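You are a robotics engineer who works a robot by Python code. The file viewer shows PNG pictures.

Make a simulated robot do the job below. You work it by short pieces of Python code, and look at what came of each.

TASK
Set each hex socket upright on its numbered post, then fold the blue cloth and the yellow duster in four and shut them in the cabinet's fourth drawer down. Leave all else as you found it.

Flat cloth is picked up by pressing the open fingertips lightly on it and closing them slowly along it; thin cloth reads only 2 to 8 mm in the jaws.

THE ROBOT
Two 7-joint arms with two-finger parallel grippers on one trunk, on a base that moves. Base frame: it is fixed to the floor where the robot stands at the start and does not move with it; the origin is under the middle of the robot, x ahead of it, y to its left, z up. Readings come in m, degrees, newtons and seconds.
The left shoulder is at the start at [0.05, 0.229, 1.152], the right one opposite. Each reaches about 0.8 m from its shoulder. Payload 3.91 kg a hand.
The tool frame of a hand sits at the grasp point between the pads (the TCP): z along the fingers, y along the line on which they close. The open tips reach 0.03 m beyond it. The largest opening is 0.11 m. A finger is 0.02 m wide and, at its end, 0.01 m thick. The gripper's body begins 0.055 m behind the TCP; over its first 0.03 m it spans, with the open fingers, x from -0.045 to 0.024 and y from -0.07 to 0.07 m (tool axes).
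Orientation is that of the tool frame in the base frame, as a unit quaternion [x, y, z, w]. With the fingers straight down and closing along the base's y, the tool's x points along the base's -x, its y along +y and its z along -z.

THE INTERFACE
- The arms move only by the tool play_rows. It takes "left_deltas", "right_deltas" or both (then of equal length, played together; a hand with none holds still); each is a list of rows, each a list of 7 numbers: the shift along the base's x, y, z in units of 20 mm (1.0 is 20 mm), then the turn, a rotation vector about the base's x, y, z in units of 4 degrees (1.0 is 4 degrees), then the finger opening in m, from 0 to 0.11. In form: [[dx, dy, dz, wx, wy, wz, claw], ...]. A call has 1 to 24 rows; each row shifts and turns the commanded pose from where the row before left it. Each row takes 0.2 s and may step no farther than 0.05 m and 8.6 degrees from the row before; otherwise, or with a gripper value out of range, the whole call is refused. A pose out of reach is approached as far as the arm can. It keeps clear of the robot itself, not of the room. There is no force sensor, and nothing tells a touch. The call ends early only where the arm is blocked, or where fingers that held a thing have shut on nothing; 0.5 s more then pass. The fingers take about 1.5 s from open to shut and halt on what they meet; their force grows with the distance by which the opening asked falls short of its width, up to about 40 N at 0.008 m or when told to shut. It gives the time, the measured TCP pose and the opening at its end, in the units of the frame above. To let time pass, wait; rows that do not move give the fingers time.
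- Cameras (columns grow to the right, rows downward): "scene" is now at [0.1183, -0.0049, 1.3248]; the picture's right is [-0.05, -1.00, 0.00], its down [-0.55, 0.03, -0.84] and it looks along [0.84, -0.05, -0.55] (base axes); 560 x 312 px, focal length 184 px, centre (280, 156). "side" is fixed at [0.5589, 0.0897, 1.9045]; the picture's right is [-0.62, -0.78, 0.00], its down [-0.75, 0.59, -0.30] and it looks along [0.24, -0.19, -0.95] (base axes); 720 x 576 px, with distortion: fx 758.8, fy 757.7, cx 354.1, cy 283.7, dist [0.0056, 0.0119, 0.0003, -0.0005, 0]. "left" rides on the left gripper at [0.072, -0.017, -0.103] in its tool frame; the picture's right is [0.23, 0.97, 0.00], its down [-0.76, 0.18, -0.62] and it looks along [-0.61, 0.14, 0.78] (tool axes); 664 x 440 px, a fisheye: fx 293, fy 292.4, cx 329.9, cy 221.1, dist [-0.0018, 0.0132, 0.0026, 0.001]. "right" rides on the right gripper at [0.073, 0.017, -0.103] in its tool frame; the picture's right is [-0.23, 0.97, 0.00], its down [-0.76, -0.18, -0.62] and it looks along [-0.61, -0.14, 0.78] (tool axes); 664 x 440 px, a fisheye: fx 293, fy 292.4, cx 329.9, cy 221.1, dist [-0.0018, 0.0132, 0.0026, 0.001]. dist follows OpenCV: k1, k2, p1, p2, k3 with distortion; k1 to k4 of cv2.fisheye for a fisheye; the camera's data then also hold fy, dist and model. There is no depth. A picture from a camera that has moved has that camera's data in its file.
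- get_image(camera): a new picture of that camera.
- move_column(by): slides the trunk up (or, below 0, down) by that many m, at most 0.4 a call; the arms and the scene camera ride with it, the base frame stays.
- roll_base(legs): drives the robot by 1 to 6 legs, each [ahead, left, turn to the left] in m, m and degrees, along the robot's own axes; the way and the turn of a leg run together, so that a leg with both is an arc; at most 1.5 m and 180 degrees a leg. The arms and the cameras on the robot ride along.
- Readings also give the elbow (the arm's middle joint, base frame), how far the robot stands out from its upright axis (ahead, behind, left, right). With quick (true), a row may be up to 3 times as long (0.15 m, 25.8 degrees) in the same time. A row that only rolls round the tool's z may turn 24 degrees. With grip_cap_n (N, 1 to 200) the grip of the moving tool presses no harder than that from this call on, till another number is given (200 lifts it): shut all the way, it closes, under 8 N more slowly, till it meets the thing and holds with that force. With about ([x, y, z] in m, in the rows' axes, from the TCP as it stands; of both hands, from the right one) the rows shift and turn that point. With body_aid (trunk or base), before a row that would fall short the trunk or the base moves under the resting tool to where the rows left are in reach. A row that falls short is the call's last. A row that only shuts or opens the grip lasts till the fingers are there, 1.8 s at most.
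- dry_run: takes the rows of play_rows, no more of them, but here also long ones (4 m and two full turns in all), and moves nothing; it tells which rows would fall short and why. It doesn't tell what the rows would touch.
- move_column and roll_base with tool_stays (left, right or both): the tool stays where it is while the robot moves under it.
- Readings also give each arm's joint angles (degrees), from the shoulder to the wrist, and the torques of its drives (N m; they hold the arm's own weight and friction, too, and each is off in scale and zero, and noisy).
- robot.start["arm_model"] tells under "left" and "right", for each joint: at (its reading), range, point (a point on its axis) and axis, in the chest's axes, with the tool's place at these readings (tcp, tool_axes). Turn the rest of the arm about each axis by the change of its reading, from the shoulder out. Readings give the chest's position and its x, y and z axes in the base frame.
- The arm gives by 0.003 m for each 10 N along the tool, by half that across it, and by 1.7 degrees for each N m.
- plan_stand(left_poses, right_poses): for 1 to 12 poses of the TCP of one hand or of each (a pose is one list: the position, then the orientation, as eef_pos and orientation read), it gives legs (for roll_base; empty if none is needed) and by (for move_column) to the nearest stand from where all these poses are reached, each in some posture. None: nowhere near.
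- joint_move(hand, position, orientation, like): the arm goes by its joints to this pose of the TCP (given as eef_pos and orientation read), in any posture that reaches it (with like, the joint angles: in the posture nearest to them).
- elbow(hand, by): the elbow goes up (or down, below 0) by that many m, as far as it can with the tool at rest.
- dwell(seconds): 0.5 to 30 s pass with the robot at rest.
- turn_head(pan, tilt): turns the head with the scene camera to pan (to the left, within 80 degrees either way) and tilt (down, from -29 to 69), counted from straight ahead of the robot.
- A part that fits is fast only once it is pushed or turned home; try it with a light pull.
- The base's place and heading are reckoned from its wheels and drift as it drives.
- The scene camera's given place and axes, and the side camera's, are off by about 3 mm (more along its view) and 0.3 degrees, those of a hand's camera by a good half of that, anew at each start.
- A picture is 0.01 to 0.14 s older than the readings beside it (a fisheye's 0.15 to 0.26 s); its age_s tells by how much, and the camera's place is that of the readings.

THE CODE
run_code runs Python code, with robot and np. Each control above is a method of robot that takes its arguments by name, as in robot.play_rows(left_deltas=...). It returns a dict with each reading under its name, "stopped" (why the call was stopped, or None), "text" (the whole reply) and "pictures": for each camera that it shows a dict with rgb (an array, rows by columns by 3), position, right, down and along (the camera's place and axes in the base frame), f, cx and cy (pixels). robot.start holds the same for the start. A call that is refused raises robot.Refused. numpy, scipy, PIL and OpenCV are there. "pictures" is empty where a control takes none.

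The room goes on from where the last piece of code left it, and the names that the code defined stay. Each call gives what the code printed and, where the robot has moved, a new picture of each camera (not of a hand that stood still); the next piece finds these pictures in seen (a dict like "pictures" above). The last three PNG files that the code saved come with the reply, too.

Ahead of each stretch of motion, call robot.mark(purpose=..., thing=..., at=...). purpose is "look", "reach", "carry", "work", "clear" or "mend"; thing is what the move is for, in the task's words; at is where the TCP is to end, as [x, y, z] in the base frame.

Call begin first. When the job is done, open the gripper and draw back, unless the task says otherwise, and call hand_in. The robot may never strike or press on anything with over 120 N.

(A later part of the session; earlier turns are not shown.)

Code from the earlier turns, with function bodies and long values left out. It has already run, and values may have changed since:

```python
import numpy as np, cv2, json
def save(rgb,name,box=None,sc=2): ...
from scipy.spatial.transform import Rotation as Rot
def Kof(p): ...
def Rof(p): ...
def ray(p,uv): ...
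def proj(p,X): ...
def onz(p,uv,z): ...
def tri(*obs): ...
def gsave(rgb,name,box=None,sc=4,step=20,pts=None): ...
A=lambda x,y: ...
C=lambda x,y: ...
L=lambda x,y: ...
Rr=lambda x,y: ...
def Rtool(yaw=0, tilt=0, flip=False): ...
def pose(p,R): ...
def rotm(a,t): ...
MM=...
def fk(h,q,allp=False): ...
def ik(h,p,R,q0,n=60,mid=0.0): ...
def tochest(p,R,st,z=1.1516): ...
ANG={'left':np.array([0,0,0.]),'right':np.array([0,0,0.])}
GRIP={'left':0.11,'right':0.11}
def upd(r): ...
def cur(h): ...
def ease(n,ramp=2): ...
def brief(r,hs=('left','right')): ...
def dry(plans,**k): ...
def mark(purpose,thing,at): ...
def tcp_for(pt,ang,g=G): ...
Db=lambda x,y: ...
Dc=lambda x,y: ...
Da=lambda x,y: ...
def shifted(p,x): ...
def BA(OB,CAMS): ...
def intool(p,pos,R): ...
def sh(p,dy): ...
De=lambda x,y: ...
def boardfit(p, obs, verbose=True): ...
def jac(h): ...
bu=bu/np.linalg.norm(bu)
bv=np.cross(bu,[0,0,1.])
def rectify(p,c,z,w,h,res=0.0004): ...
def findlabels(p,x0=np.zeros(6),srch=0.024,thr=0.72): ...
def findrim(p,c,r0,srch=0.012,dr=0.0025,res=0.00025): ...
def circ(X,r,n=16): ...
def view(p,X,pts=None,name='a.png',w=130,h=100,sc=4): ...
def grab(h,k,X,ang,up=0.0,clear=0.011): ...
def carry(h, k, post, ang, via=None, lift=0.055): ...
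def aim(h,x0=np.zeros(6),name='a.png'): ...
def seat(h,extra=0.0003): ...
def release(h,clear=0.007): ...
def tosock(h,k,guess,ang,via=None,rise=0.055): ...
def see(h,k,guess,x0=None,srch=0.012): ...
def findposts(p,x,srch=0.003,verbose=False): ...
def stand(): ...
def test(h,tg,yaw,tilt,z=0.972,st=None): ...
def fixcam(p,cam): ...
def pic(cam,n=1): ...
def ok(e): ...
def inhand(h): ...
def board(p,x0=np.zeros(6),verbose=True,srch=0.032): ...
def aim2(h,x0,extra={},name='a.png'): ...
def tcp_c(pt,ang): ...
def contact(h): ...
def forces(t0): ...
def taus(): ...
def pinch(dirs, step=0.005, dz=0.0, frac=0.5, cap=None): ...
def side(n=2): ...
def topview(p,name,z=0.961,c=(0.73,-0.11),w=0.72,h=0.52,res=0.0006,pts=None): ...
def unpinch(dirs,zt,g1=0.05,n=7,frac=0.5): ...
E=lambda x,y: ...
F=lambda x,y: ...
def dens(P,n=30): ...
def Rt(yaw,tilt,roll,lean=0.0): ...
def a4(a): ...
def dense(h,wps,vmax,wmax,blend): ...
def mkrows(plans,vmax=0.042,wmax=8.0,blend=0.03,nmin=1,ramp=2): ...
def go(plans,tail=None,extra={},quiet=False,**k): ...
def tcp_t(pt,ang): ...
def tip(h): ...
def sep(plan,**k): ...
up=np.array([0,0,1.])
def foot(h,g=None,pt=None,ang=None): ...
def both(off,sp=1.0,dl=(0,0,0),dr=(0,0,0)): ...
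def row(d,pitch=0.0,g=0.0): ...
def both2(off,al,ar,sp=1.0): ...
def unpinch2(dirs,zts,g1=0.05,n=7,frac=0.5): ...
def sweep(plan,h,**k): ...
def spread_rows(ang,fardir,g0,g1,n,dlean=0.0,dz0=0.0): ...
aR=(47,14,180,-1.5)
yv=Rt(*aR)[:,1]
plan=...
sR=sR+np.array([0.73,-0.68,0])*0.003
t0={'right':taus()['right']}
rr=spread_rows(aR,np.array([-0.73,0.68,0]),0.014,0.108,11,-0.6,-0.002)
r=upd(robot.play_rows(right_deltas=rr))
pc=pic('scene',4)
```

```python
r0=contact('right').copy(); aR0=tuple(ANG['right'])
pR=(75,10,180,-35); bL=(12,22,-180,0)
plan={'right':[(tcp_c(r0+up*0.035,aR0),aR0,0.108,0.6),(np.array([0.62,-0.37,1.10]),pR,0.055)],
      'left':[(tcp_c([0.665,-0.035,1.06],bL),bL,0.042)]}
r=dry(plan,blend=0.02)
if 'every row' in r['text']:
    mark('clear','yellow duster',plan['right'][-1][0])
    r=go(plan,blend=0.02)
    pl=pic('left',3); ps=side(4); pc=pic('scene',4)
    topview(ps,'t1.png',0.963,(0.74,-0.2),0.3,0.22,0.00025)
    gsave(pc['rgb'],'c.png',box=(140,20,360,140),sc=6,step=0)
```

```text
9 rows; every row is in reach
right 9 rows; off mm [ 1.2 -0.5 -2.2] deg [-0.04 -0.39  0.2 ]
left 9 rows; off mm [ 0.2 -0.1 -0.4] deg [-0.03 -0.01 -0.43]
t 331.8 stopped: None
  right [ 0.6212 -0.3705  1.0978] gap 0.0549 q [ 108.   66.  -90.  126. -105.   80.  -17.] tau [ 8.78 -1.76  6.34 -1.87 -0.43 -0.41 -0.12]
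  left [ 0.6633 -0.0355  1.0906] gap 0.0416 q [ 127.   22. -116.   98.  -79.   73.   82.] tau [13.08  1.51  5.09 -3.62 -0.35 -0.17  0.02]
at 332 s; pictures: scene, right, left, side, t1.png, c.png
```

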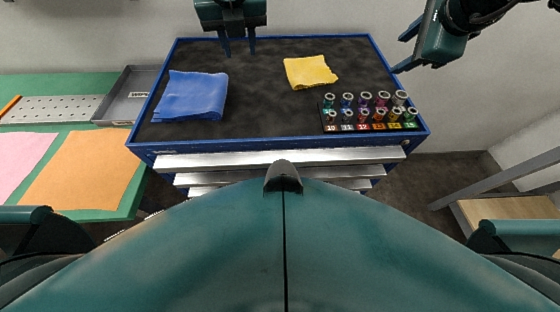

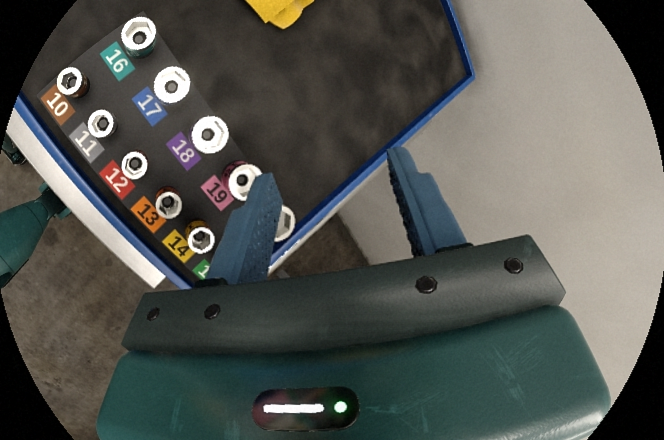

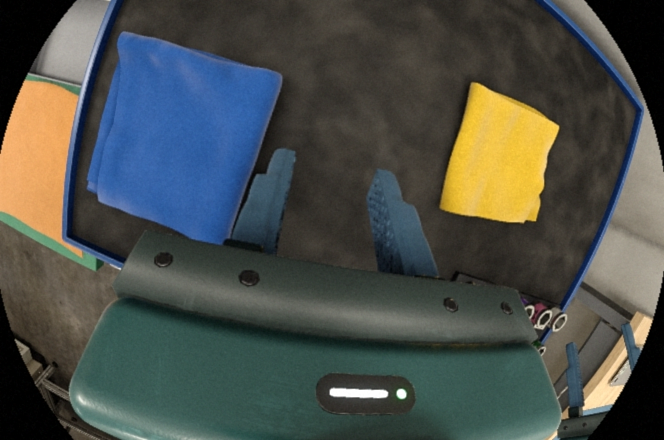

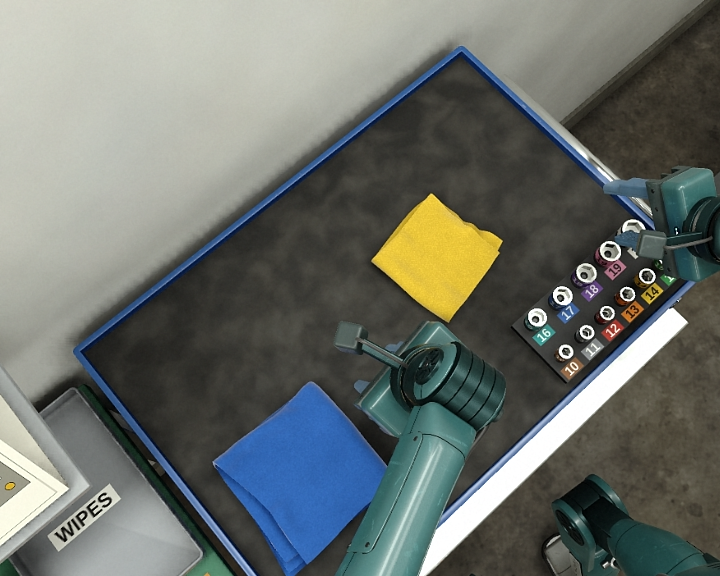

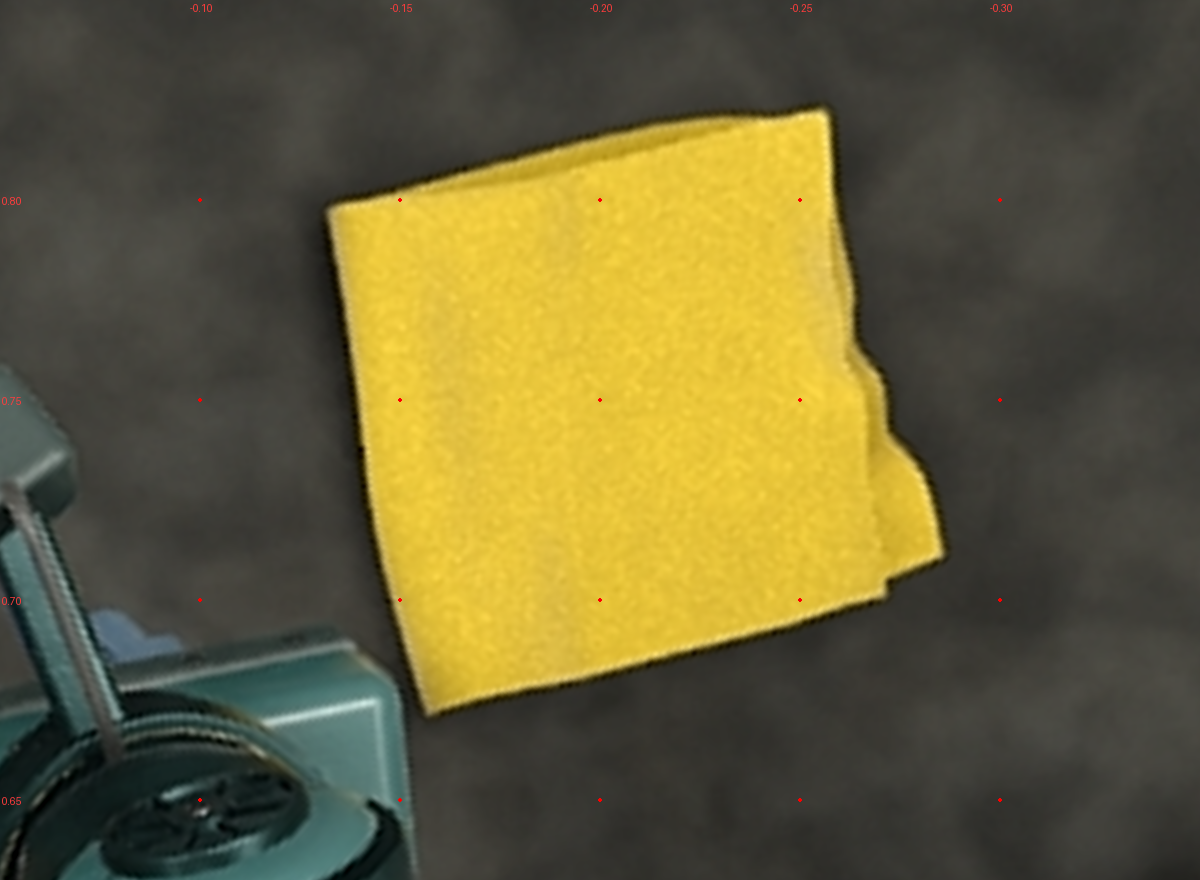

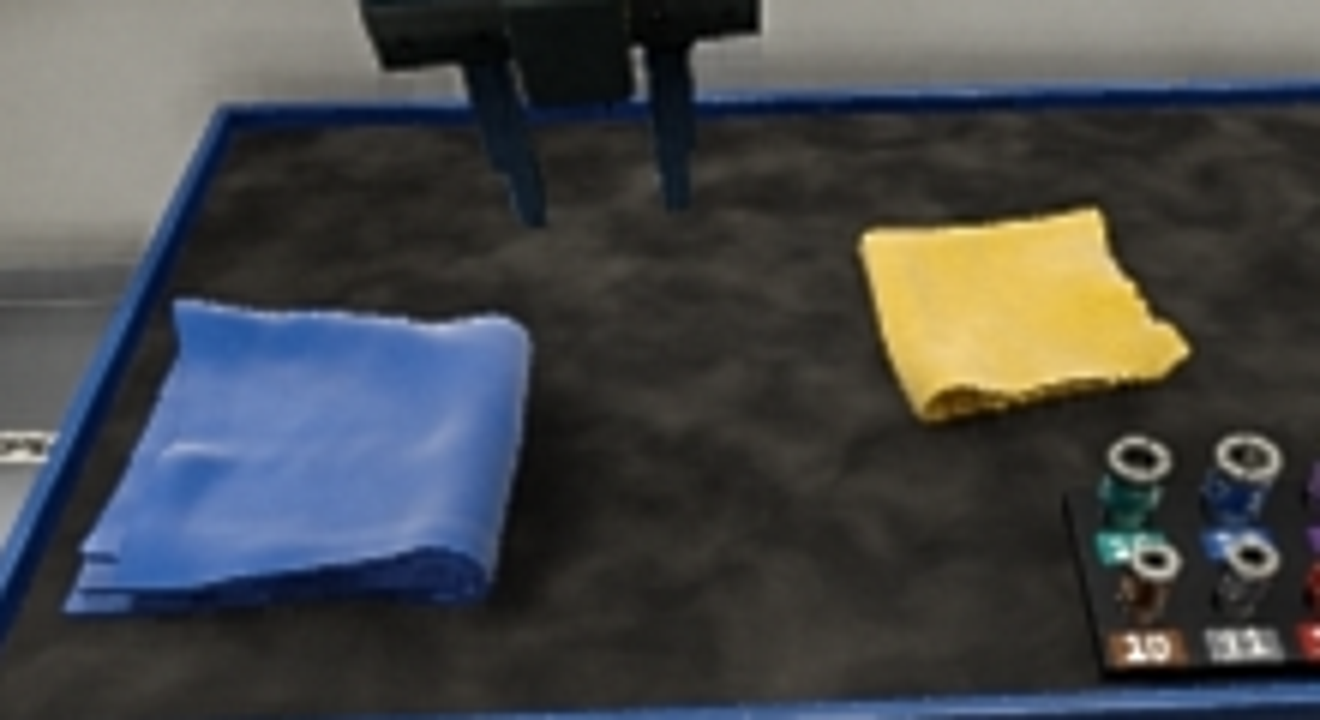

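```python
print(bu,bv)
def chain(h,poses,st,cz,q0,pr=True):
    q=np.array(q0,float); rg=MM[h]['rg']; out=[]
    for nm,p,R in poses:
        pc_,Rc=tochest(np.array(p),R,st,cz); q,e,pts=ik(h,pc_,Rc,q,n=80,mid=0.3)
        c,s=np.cos(np.radians(st[2])),np.sin(np.radians(st[2])); W=lambda v:np.array([st[0]+c*v[0]-s*v[1],st[1]+s*v[0]+c*v[1],cz+v[2]])
        out.append((e,np.minimum(q-rg[:,0],rg[:,1]-q).min()))
        if pr: print('  ',h,nm,'err',round(e*1000),'marg',round(out[-1][1]),q.round(),'elbow',W(pts[3]).round(2),'wrist(chest)',pts[5].round(2),'reach %.3f'%np.linalg.norm(pts[5]-pts[1]))
    return out
def RH(yaw,pitch,camleft=True): return Rt(yaw,90-pitch,270 if camleft else 90)
print(np.degrees(Rot.from_matrix(RH(3,0)@Rt(93,0,180,-90).T).magnitude()), RH(3,0)[:,0])
for st,cz in (((-0.12,-0.06,-22),0.97),((-0.12,-0.06,-22),1.02),((-0.12,-0.06,-15),0.97)):
    print(st,cz)
    for cl,q0 in ((True,[40,30,-40,80,-60,50,-30]),(False,[40,30,-40,80,-60,50,140])):
        chain('right',[('pre',(0.40,-0.335,0.642),RH(3,0,cl)),('grip',(0.475,-0.33,0.642),RH(3,0,cl)),('mid',(0.34,-0.338,0.642),RH(3,0,cl)),('open',(0.206,-0.345,0.642),RH(3,0,cl))],st,cz,q0)
    chain('left',[('blue',tcp_c((0.64,0.045,0.97),(0,22,-180,0)),Rt(0,22,-180)),('blue up',tcp_c((0.62,0.045,1.11),(0,22,-180,0)),Rt(0,22,-180)),('out',tcp_c((0.35,0.1,1.11),(0,22,-180,0)),Rt(0,22,-180)),('down',tcp_c((0.34,0.1,0.72),(0,22,-180,0)),Rt(0,22,-180)),('laid',tcp_c((0.34,-0.01,0.59),(0,22,-180,0)),Rt(0,22,-180)),('d down',tcp_c((0.35,-0.25,0.68),(3,20,-180,0)),Rt(3,20,-180)),('d laid',tcp_c((0.35,-0.17,0.585),(3,20,-180,0)),Rt(3,20,-180))],st,cz,[120,25,-110,80,-80,70,80])
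```

```text
[-0.0468  0.9989  0.    ] [ 0.9989  0.0468 -0.    ]
180.0 [ 0.0523 -0.9986  0.    ]
(-0.12, -0.06, -22) 0.97
   right pre err 0 marg 28 [ 12.   5. -23.  79. -54.   4. -27.] elbow [-0.09 -0.34  0.67] wrist(chest) [ 0.41 -0.14 -0.33] reach 0.497
   right grip err 0 marg 18 [ 25.  -5. -17.  57. -45.  11. -43.] elbow [-0.01 -0.31  0.7 ] wrist(chest) [ 0.48 -0.11 -0.33] reach 0.555
   right mid err 0 marg 35 [  3.  12. -24.  91. -44.   1. -35.] elbow [-0.15 -0.35  0.67] wrist(chest) [ 0.36 -0.17 -0.33] reach 0.455
   right open err 0 marg 33 [-22.  17. -14. 111. -43.   8. -37.] elbow [-0.28 -0.33  0.69] wrist(chest) [ 0.24 -0.22 -0.33] reach 0.377
   right pre err 0 marg 30 [ 13.   7. -26.  79. -16.   3. 118.] elbow [-0.09 -0.35  0.67] wrist(chest) [ 0.41 -0.14 -0.33] reach 0.497
   right grip err 0 marg 23 [ 27.  -0. -27.  57.  -4.   8. 105.] elbow [-0.01 -0.34  0.7 ] wrist(chest) [ 0.48 -0.11 -0.33] reach 0.555
   right mid err 0 marg 35 [  3.  12. -25.  91.   3.   1. 100.] elbow [-0.15 -0.36  0.67] wrist(chest) [ 0.36 -0.17 -0.33] reach 0.455
   right open err 0 marg 33 [-21.  22. -18. 111.   8.   6.  95.] elbow [-0.28 -0.36  0.69] wrist(chest) [ 0.24 -0.22 -0.33] reach 0.378
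   left blue err 0 marg 27 [ 113.   27. -100.   31.  -89.   88.   24.] elbow [0.3  0.15 1.08] wrist(chest) [0.6  0.35 0.21] reach 0.599
   left blue up err 40 marg 14 [124.  18. -95.  16. -94.  99.  16.] elbow [0.27 0.11 1.14] wrist(chest) [0.55 0.34 0.33] reach 0.610
   left out err 207 marg 0 [ 143.   18. -103.   16.  -84.  115.   16.] elbow [0.21 0.14 1.21] wrist(chest) [0.43 0.34 0.47] reach 0.610
   left down err 608 marg 0 [ 143.   18. -147.   16.  -25.  114.   16.] elbow [0.22 0.14 1.2 ] wrist(chest) [0.46 0.38 0.43] reach 0.610
   left laid err 735 marg 0 [ 143.   18. -147.   16.  -25.  114.   16.] elbow [0.22 0.14 1.2 ] wrist(chest) [0.46 0.38 0.43] reach 0.610
   left d down err 726 marg 0 [ 143.   18. -147.   16.  -25.  114.   16.] elbow [0.22 0.14 1.2 ] wrist(chest) [0.46 0.38 0.43] reach 0.610
   left d laid err 810 marg 0 [ 143.   18. -147.   16.  -18.  114.   16.] elbow [0.22 0.14 1.2 ] wrist(chest) [0.46 0.38 0.43] reach 0.610
(-0.12, -0.06, -22) 1.02
   right pre err 0 marg 21 [ 12.  -2. -15.  67. -41.  15. -49.] elbow [-0.08 -0.31  0.72] wrist(chest) [ 0.41 -0.14 -0.38] reach 0.531
   right grip err 0 marg 16 [ 29.  -7. -15.  41. -24.  21. -66.] elbow [ 0.01 -0.31  0.76] wrist(chest) [ 0.48 -0.11 -0.38] reach 0.586
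   right mid err 0 marg 30 [  2.   7. -21.  80. -22.  11. -60.] elbow [-0.14 -0.33  0.71] wrist(chest) [ 0.36 -0.17 -0.38] reach 0.492
   right open err 0 marg 38 [-21.  15. -15. 100. -20.  16. -62.] elbow [-0.27 -0.33  0.73] wrist(chest) [ 0.24 -0.22 -0.38] reach 0.422
   right pre err 0 marg 25 [ 13.   2. -22.  67. -19.  13. 116.] elbow [-0.08 -0.33  0.72] wrist(chest) [ 0.41 -0.14 -0.38] reach 0.531
   right grip err 0 marg 19 [ 30.  -4. -25.  41.  -4.  20. 103.] elbow [ 0.01 -0.33  0.76] wrist(chest) [ 0.48 -0.11 -0.38] reach 0.586
   right mid err 0 marg 34 [  4.  11. -26.  80.   2.  11.  99.] elbow [-0.14 -0.35  0.72] wrist(chest) [ 0.36 -0.17 -0.38] reach 0.492
   right open err 0 marg 44 [-19.  21. -21. 100.   8.  15.  94.] elbow [-0.27 -0.36  0.74] wrist(chest) [ 0.24 -0.22 -0.38] reach 0.422
   left blue err 0 marg 31 [ 110.   33. -100.   42.  -91.   84.   30.] elbow [0.31 0.18 1.11] wrist(chest) [0.6  0.35 0.16] reach 0.583
   left blue up err 10 marg 14 [120.  19. -96.  16. -93.  97.  16.] elbow [0.28 0.11 1.17] wrist(chest) [0.57 0.35 0.29] reach 0.610
   left out err 228 marg 0 [ 139.   19. -110.   16.  -78.  115.   16.] elbow [0.23 0.13 1.24] wrist(chest) [0.47 0.35 0.43] reach 0.610
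   left down err 575 marg 0 [ 139.   19. -147.   16.  -46.  113.   16.] elbow [0.24 0.14 1.23] wrist(chest) [0.49 0.38 0.39] reach 0.610
   left laid err 710 marg 0 [ 139.   19. -147.   16.  -40.  113.   16.] elbow [0.24 0.14 1.23] wrist(chest) [0.49 0.38 0.39] reach 0.610
   left d down err 743 marg 0 [ 139.   19. -147.   16.  -25.  113.   16.] elbow [0.24 0.14 1.23] wrist(chest) [0.49 0.38 0.39] reach 0.610
   left d laid err 775 marg 0 [ 139.   19. -147.   16.  -30.  113.   16.] elbow [0.24 0.14 1.23] wrist(chest) [0.49 0.38 0.39] reach 0.610
(-0.12, -0.06, -15) 0.97
   right pre err 0 marg 32 [  7.   9. -17.  85. -52.   2. -28.] elbow [-0.09 -0.35  0.67] wrist(chest) [ 0.39 -0.19 -0.33] reach 0.476
   right grip err 0 marg 23 [ 20.   0. -13.  67. -49.   7. -36.] elbow [-0.01 -0.32  0.68] wrist(chest) [ 0.46 -0.17 -0.33] reach 0.532
   right mid err 0 marg 36 [ -4.  13. -16.  97. -48.   1. -31.] elbow [-0.15 -0.35  0.67] wrist(chest) [ 0.34 -0.21 -0.33] reach 0.435
   right open err 0 marg 30 [-30.  12.  -4. 114. -47.  12. -36.] elbow [-0.28 -0.32  0.7 ] wrist(chest) [ 0.21 -0.25 -0.33] reach 0.365
   right pre err 0 marg 33 [  7.  10. -19.  85. -16.   1. 117.] elbow [-0.09 -0.35  0.67] wrist(chest) [ 0.39 -0.19 -0.33] reach 0.476
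   right grip err 0 marg 28 [ 21.   5. -20.  67.  -5.   5. 106.] elbow [-0.01 -0.34  0.69] wrist(chest) [ 0.46 -0.17 -0.33] reach 0.532
   right mid err 0 marg 37 [ -4.  14. -17.  97.   2.   1. 100.] elbow [-0.15 -0.36  0.67] wrist(chest) [ 0.34 -0.21 -0.33] reach 0.435
   right open err 0 marg 30 [-29.  20. -10. 114.   7.   8.  95.] elbow [-0.28 -0.36  0.7 ] wrist(chest) [ 0.21 -0.25 -0.33] reach 0.365
   left blue err 15 marg 11 [110.  11. -91.  13. -95.  87.  16.] elbow [0.28 0.11 1.07] wrist(chest) [0.62 0.28 0.2 ] reach 0.611
   left blue up err 66 marg 11 [122.  11. -95.  13. -90.  95.  15.] elbow [0.25 0.12 1.13] wrist(chest) [0.57 0.28 0.32] reach 0.611
   left out err 178 marg 0 [137.  11. -87.  13. -96. 115.  15.] elbow [0.2  0.13 1.2 ] wrist(chest) [0.46 0.28 0.45] reach 0.611
   left down err 510 marg 0 [ 134.   11. -147.   13.  -36.  113.   15.] elbow [0.22 0.14 1.17] wrist(chest) [0.52 0.31 0.38] reach 0.611
   left laid err 643 marg 0 [ 134.   11. -147.   13.  -36.  113.   15.] elbow [0.22 0.14 1.17] wrist(chest) [0.52 0.31 0.38] reach 0.611
   left d down err 669 marg 0 [ 134.   11. -147.   13.  -24.  113.   16.] elbow [0.22 0.14 1.17] wrist(chest) [0.52 0.31 0.38] reach 0.611
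   left d laid err 718 marg 0 [ 134.   11. -147.   13.  -24.  113.   12.] elbow [0.22 0.14 1.17] wrist(chest) [0.52 0.31 0.38] reach 0.611
at 332 s; pictures: none, as the robot has not moved
```

```python
sp=np.array([0.981,0.195,0]); inw=np.array([0.195,-0.981,0])
aL=(11.2,20,-180,0); cD=np.array([0.7375,-0.1755,0.9605])
plan={'left':[(tcp_c(cD+up*0.06-inw*0.015-sp*0.01,aL),aL,0.038),(tcp_c(cD+up*0.022,aL),aL,0.038,0.5)]}
r=dry(plan,blend=0.02)
if 'every row' in r['text']:
    mark('reach','yellow duster',plan['left'][-1][0])
    r=go(plan,blend=0.02)
    pl=pic('left',2); topview(pl,'a.png',0.966,(0.745,-0.19),0.2,0.18,0.00022,foot('left'))
```

```text
8 rows; every row is in reach
left 8 rows; off mm [0.2 0.8 1. ] deg [-0.08  0.08  0.44]
t 334.3 stopped: None
  left [ 0.7368 -0.1749  1.0146] gap 0.0388 q [ 109.   -7. -115.   59.  -79.   72.   75.] tau [16.07  3.21  4.34 -3.7  -0.19 -0.02 -0.02]
at 334 s; pictures: scene, left, side, a.png
```

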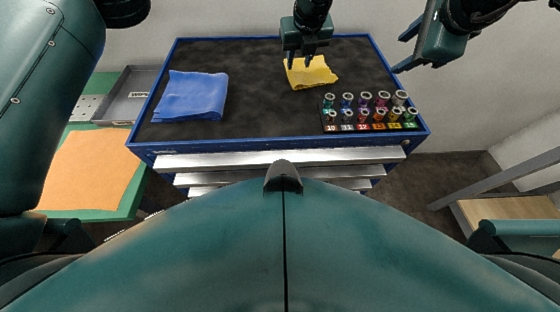

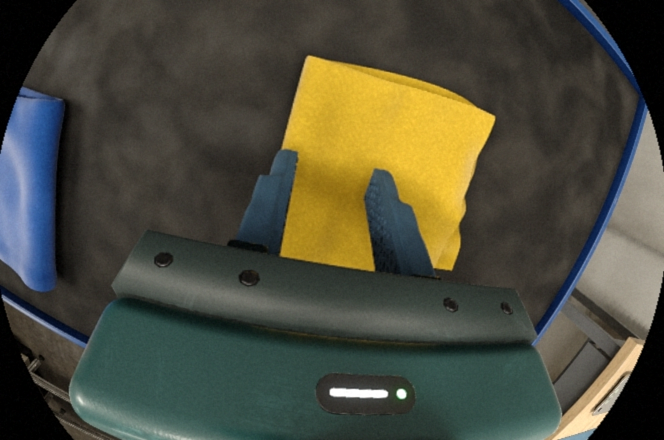

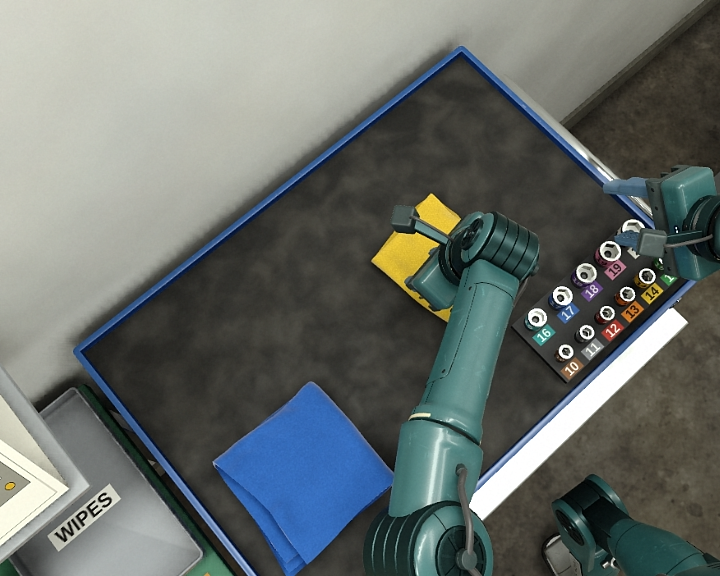

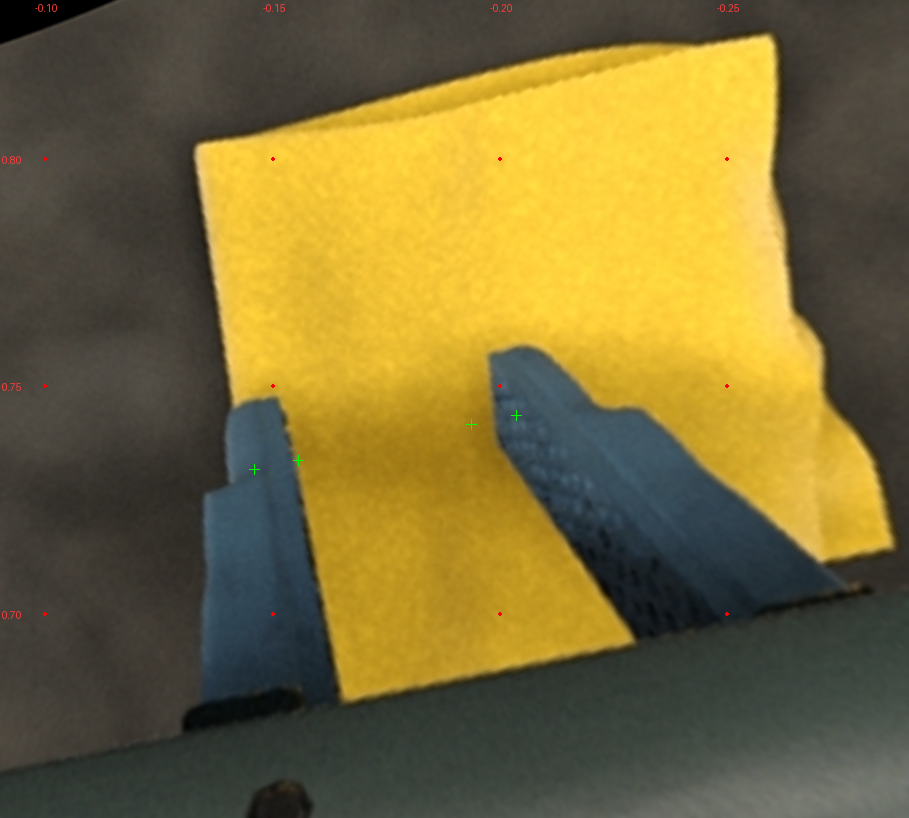

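```python
cD=cD+inw*0.002; cD[2]=0.958
t0={'left':taus()['left']}
mark('reach','yellow duster',tcp_c(cD,aL))
r=go({'left':[(tcp_c(cD,aL),aL,0.038,0.25)]}); forces(t0)
```

```text
left 5 rows; off mm [-0.  -0.4  2.6] deg [-0.07 -0.37 -0.03]
t 336.0 stopped: None
  left [ 0.737  -0.178   0.9917] gap 0.0378 q [ 107.   -7. -116.   59.  -81.   70.   76.] tau [12.91  2.03  2.59 -2.26  0.01 -0.06  0.08]
left force ~ [0.2 0.5 6.5] contact pt [ 0.7381 -0.1779  0.9606]
at 336 s; pictures: scene, left, side
```

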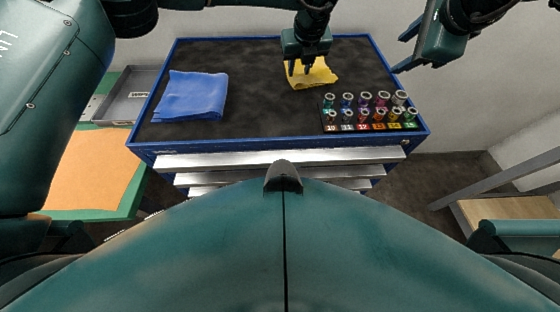

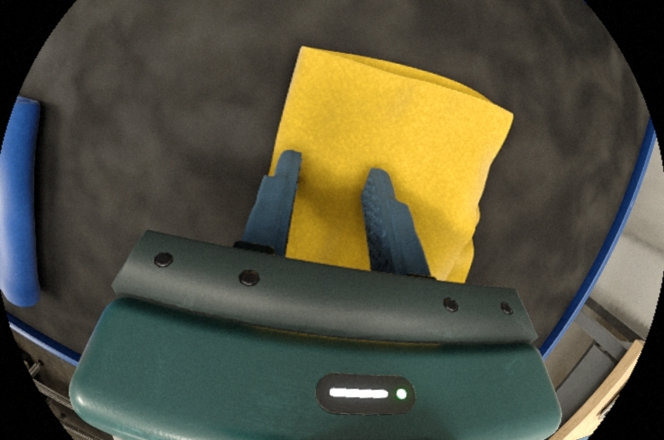

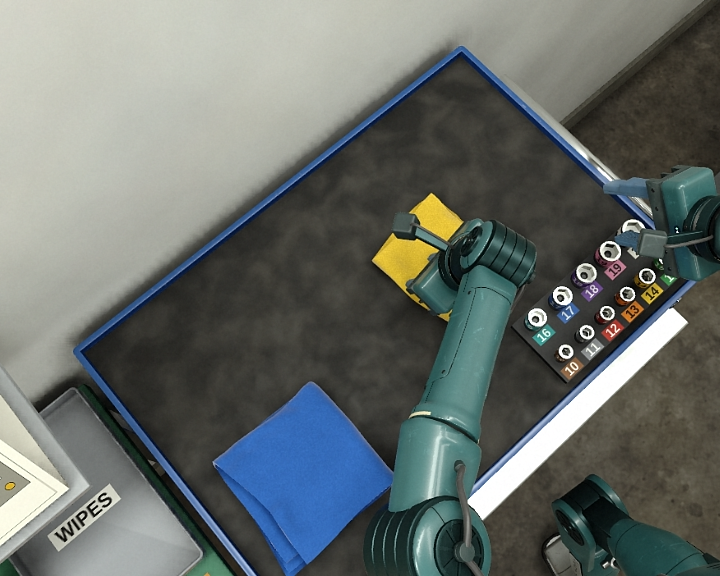

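```python
r=pinch({'left':inw},step=0.005,dz=0.0003,cap=20)
pl=pic('left',2); gsave(pl['rgb'],'a.png',box=(220,20,540,280),sc=3.8,step=0)
pc=pic('scene',4); gsave(pc['rgb'],'c.png',box=(240,10,380,120),sc=8,step=0)
```

```text
t 337.8 stopped: None
  left [ 0.7404 -0.1945  0.9916] gap 0.0038 q [ 106.  -11. -116.   54.  -80.   71.   74.] tau [13.06  1.92  3.51 -2.98  0.04 -0.1  -0.03]
at 338 s; pictures: scene, left, side, a.png, c.png
```

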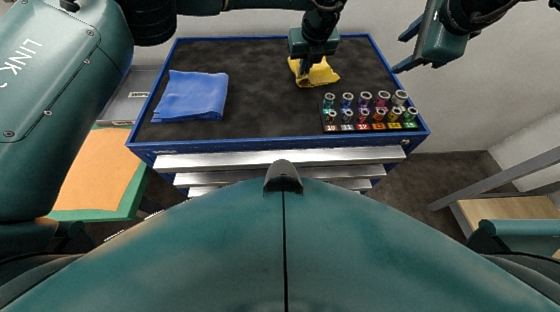

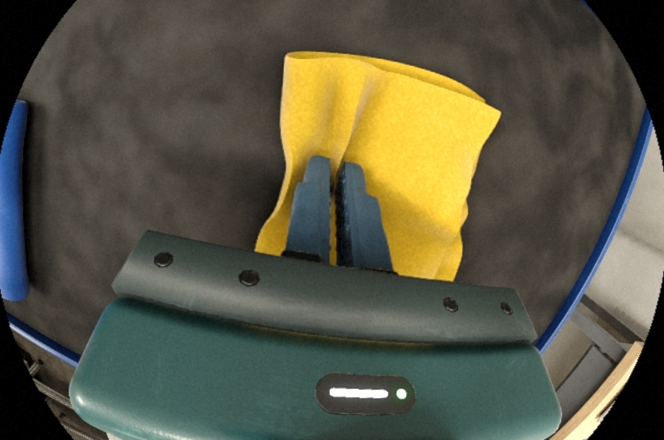

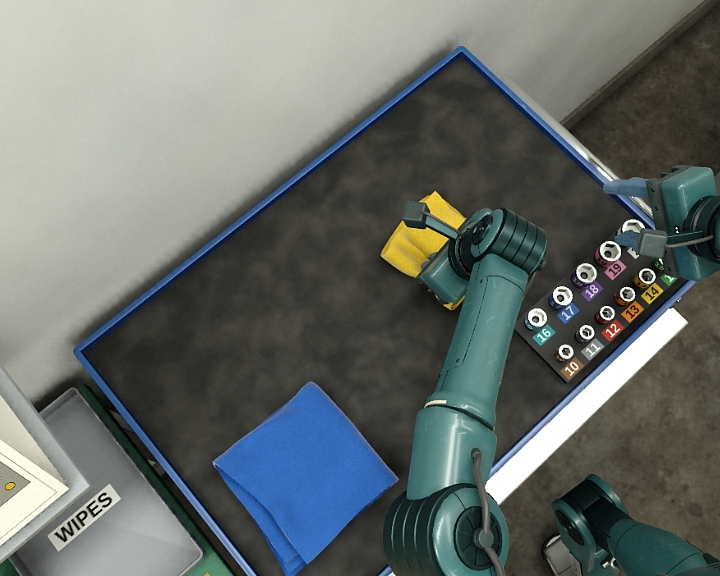

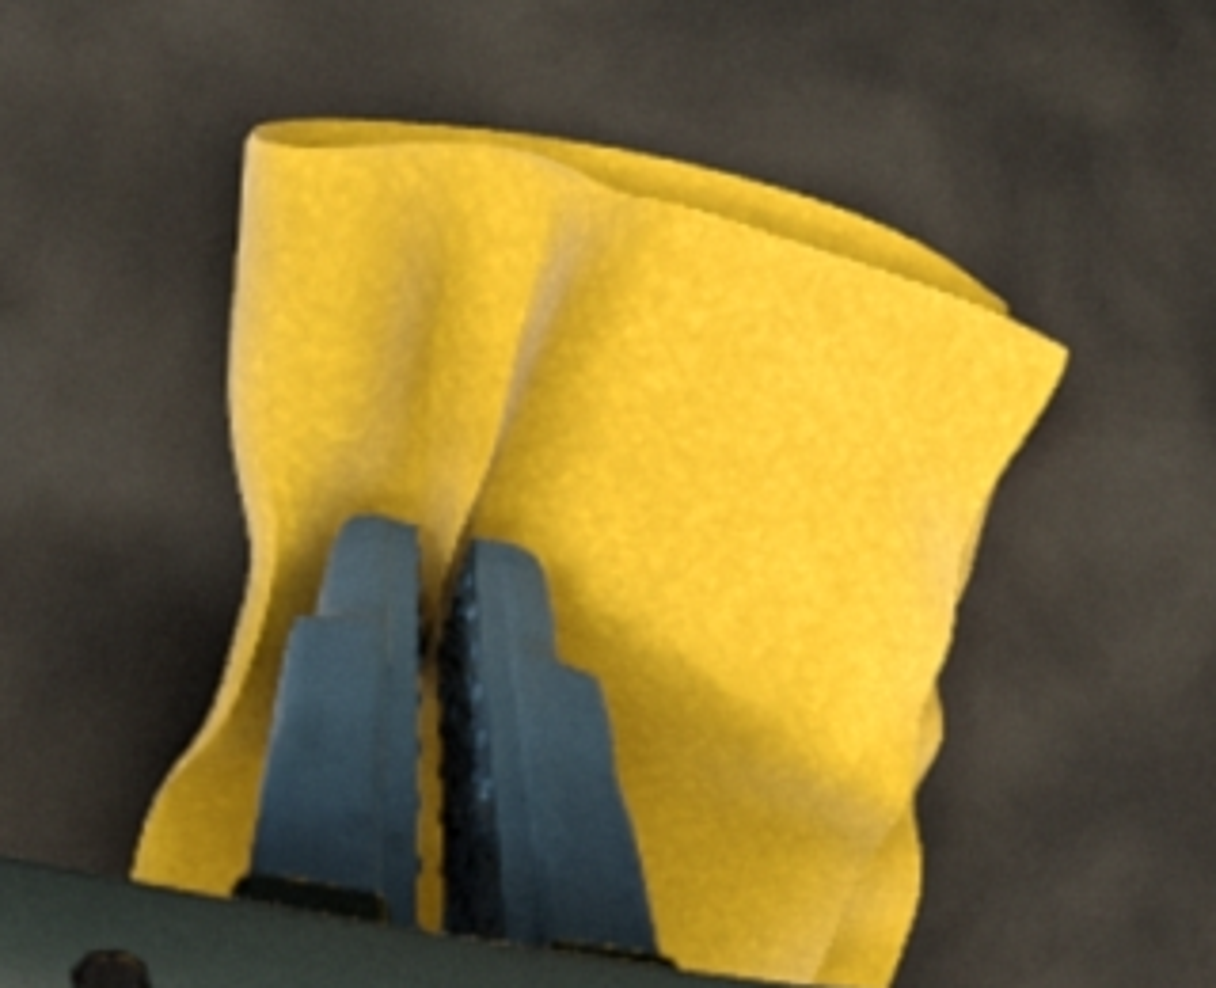

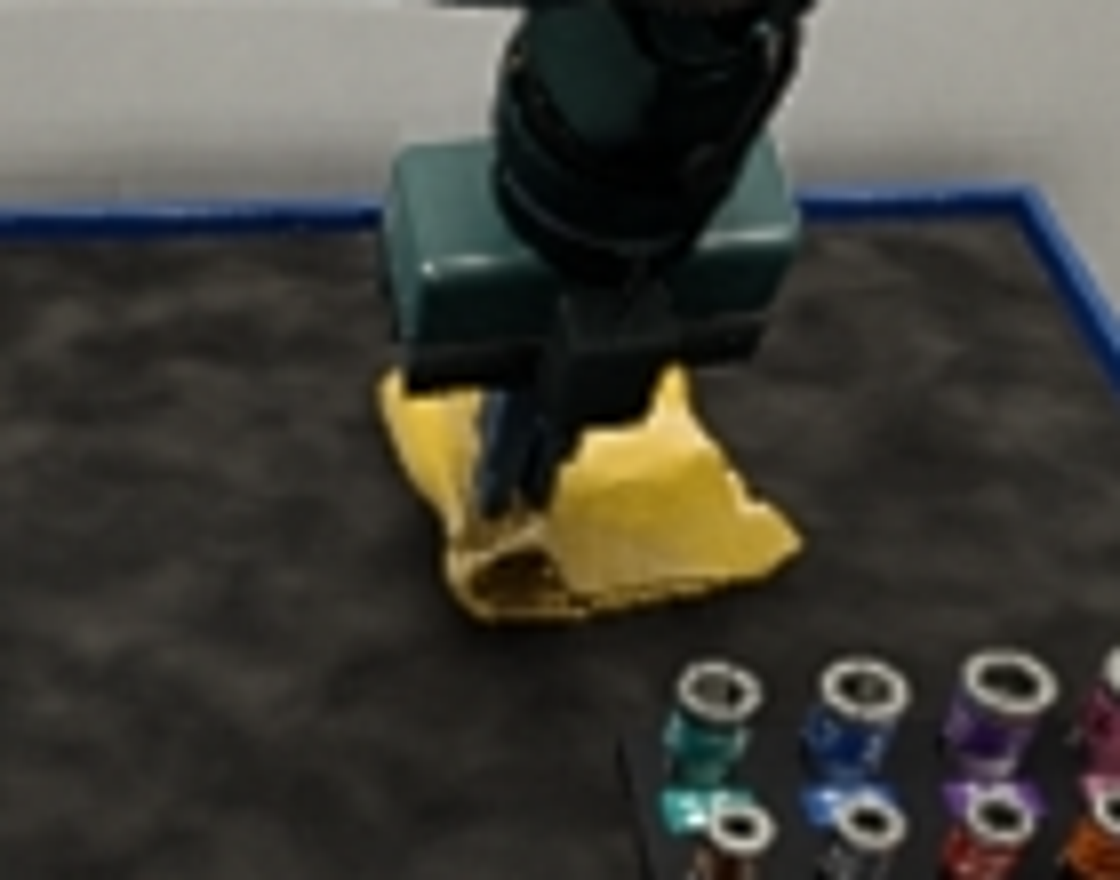

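```python
g0=contact('left').copy(); g0[2]=0.9605
mark('carry','yellow duster',tcp_c(g0+up*0.04+inw*0.008,aL))
r=go({'left':[(tcp_c(g0+up*0.04+inw*0.008,aL),aL,0.0,0.35)]})
pl=pic('left',2); gsave(pl['rgb'],'a.png',box=(220,20,540,280),sc=3.8,step=0)
pc=pic('scene',6); gsave(pc['rgb'],'c.png',box=(270,30,360,100),sc=13,step=0)
ps=side(3); gsave(ps['rgb'],'b.png',box=(360,170,520,330),sc=6,step=0)
```

```text
left 5 rows; off mm [-0.  -0.1 -1.4] deg [-0.27  0.31  0.06]
t 339.1 stopped: None
  left [ 0.7421 -0.2023  1.0302] gap 0.0038 q [ 108.  -12. -113.   49.  -78.   75.   71.] tau [15.96  2.97  3.68 -3.24 -0.24 -0.1   0.04]
at 339 s; pictures: scene, left, side, a.png, c.png, b.png
```

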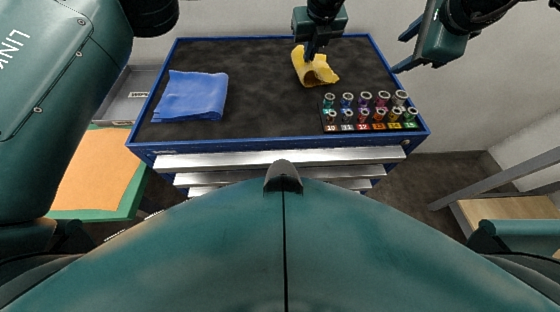

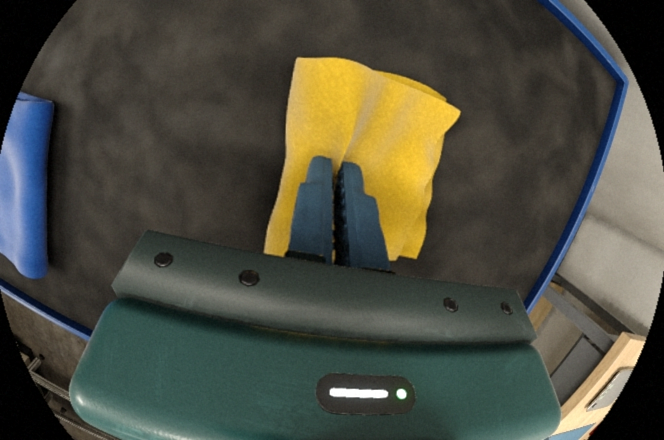

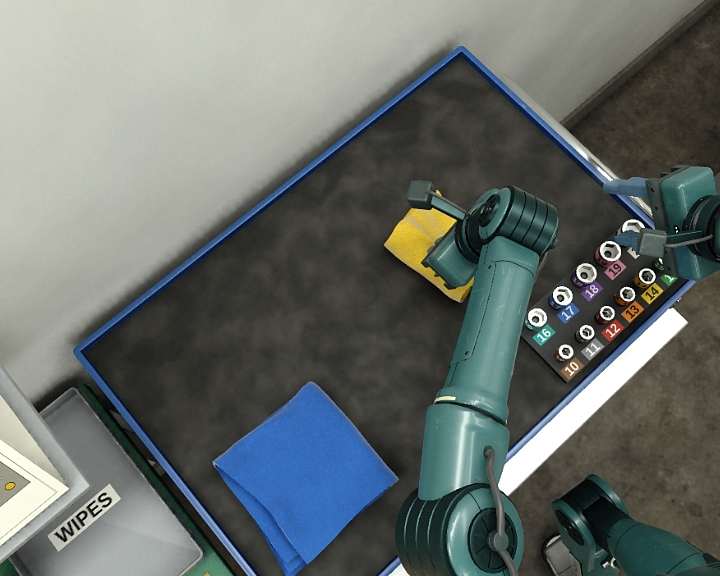

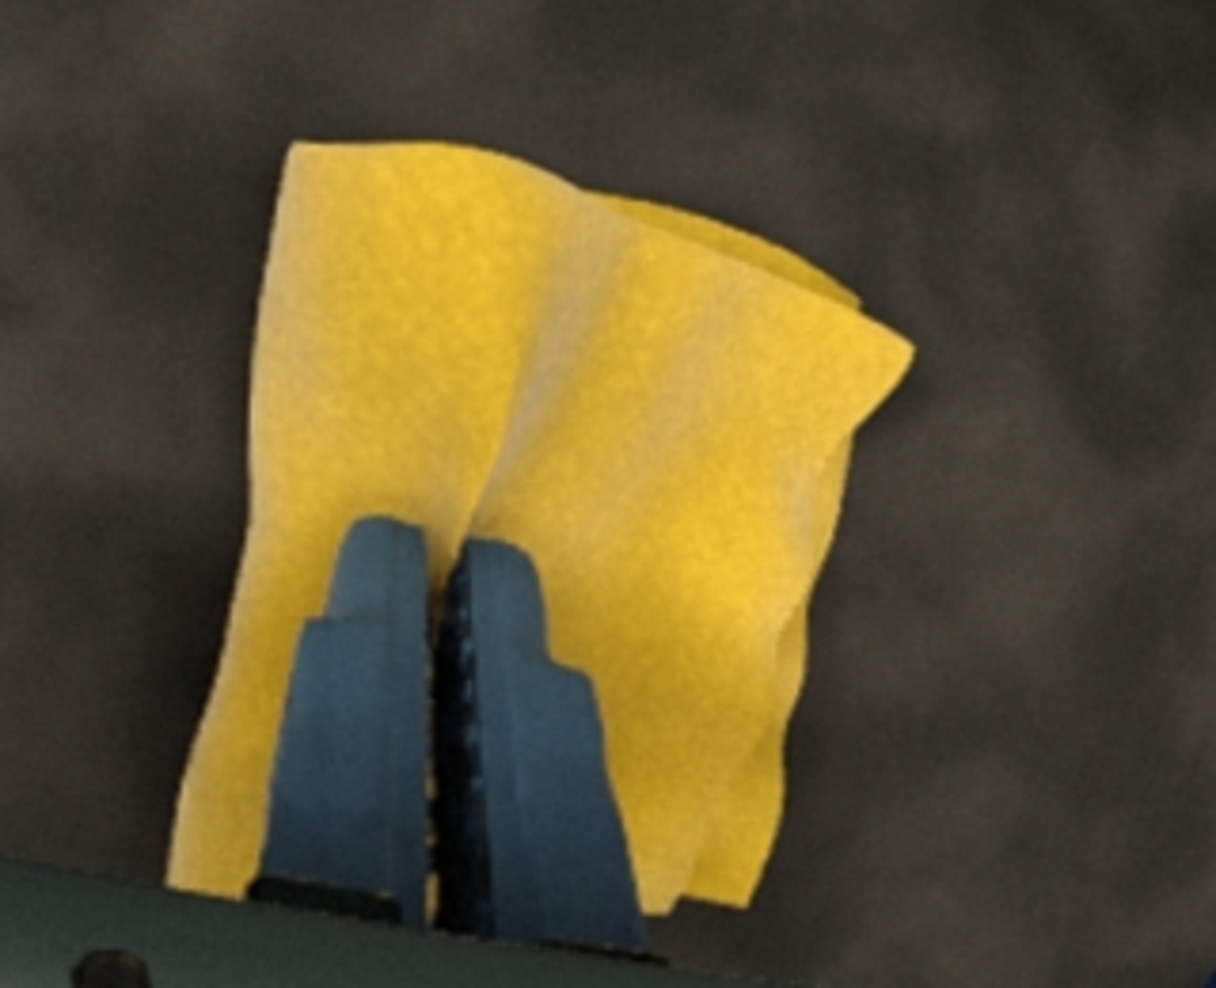

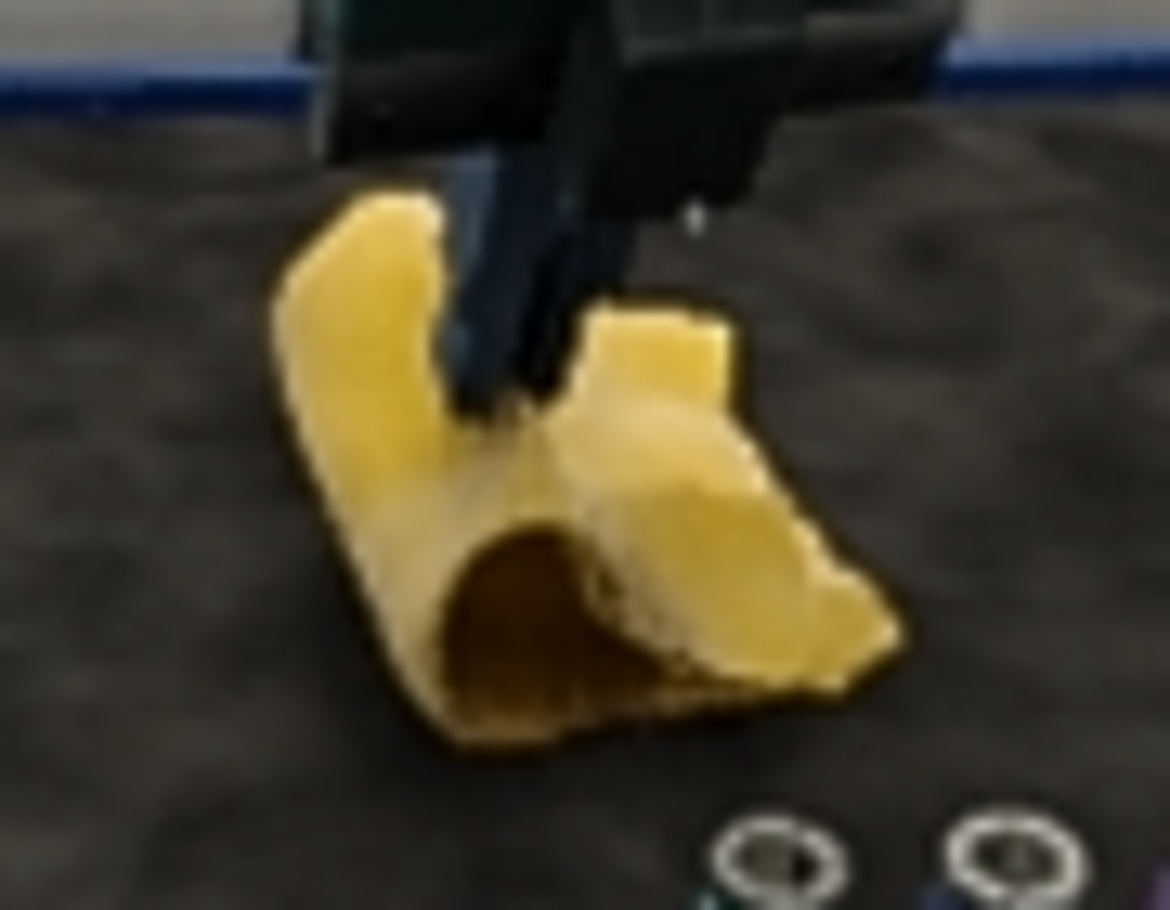

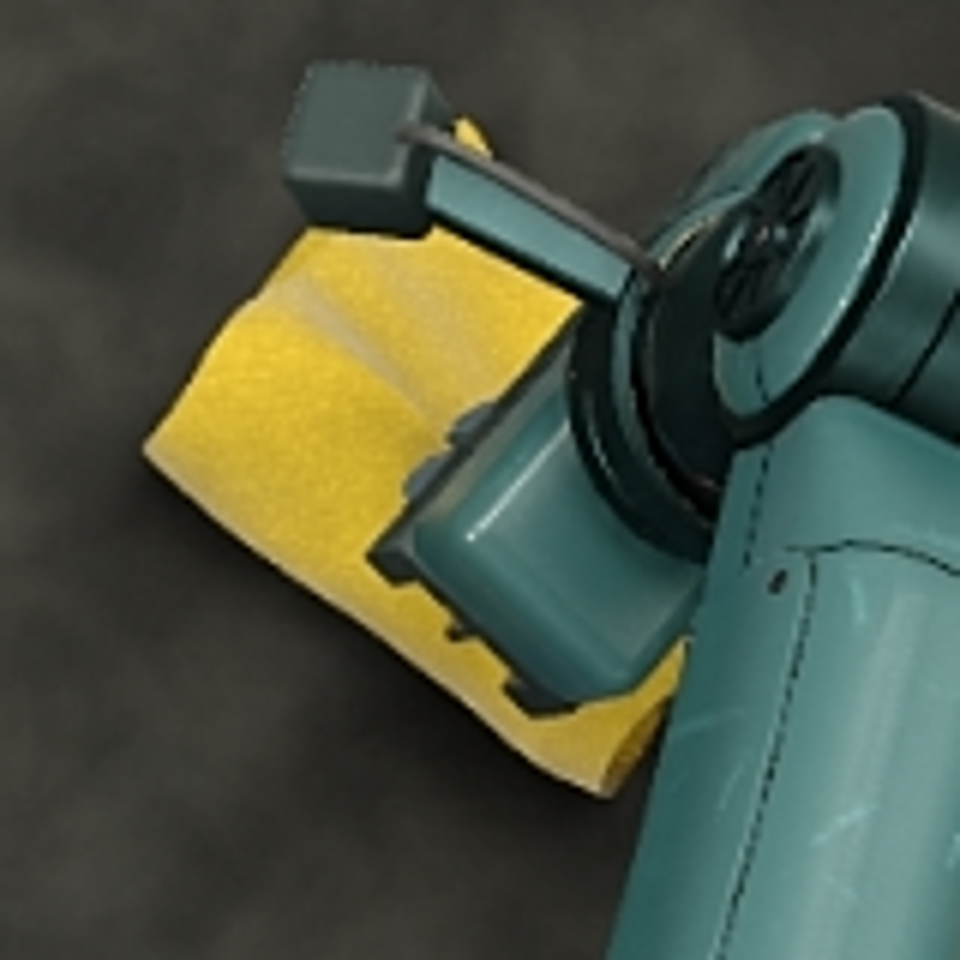

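```python
L_=lambda x,y:(220+x/3.8,20+y/3.8); S_=lambda x,y:(360+x/6,170+y/6); C_=lambda x,y:(270+x/13,30+y/13)
for nm,obs in [('spine far',[(pl,L_(293,142)),(ps,S_(145,452))]),('spine far2',[(pl,L_(293,142)),(pc,C_(272,305))]),('spine near',[(ps,S_(608,797)),(pc,C_(455,738))]),('top far corner',[(pl,L_(913,348)),(ps,S_(465,120))]),('L3 near corner',[(pl,L_(750,907)),(pc,C_(900,640))])]:
    X,e=tri(*obs); print(nm,X.round(4),(e*1000).round(1))
print('bottom far corner on mat',onz(pl,L_(860,300),0.96)); print(contact('left'))
for z in (0.96,0.97,0.98): print(z,onz(pc,C_(470,742),z).round(3),onz(pc,C_(640,712),z).round(3),onz(pc,C_(830,692),z).round(3))
gsave(np.clip((pc['rgb']/255.)**0.5*255,0,255),'c.png',box=(285,45,345,95),sc=20,step=0)
```

```text
spine far [ 0.8033 -0.1559  0.975 ] [3.1 3.1]
spine far2 [ 0.8042 -0.1555  0.9871] [1.3 1.3]
spine near [ 0.6801 -0.1878  0.9656] [1.5 1.5]
top far corner [ 0.8115 -0.2509  1.0032] [2.7 2.7]
L3 near corner [ 0.7135 -0.2892  0.9664] [1.8 1.8]
bottom far corner on mat [ 0.8293 -0.2582  0.96  ]
[ 0.7428 -0.2023  0.9991]
0.96 [ 0.687 -0.194  0.96 ] [ 0.697 -0.231  0.96 ] [ 0.703 -0.272  0.96 ]
0.97 [ 0.674 -0.191  0.97 ] [ 0.683 -0.227  0.97 ] [ 0.69  -0.268  0.97 ]
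0.98 [ 0.661 -0.189  0.98 ] [ 0.67  -0.224  0.98 ] [ 0.676 -0.263  0.98 ]
at 339 s; pictures: c.png
```

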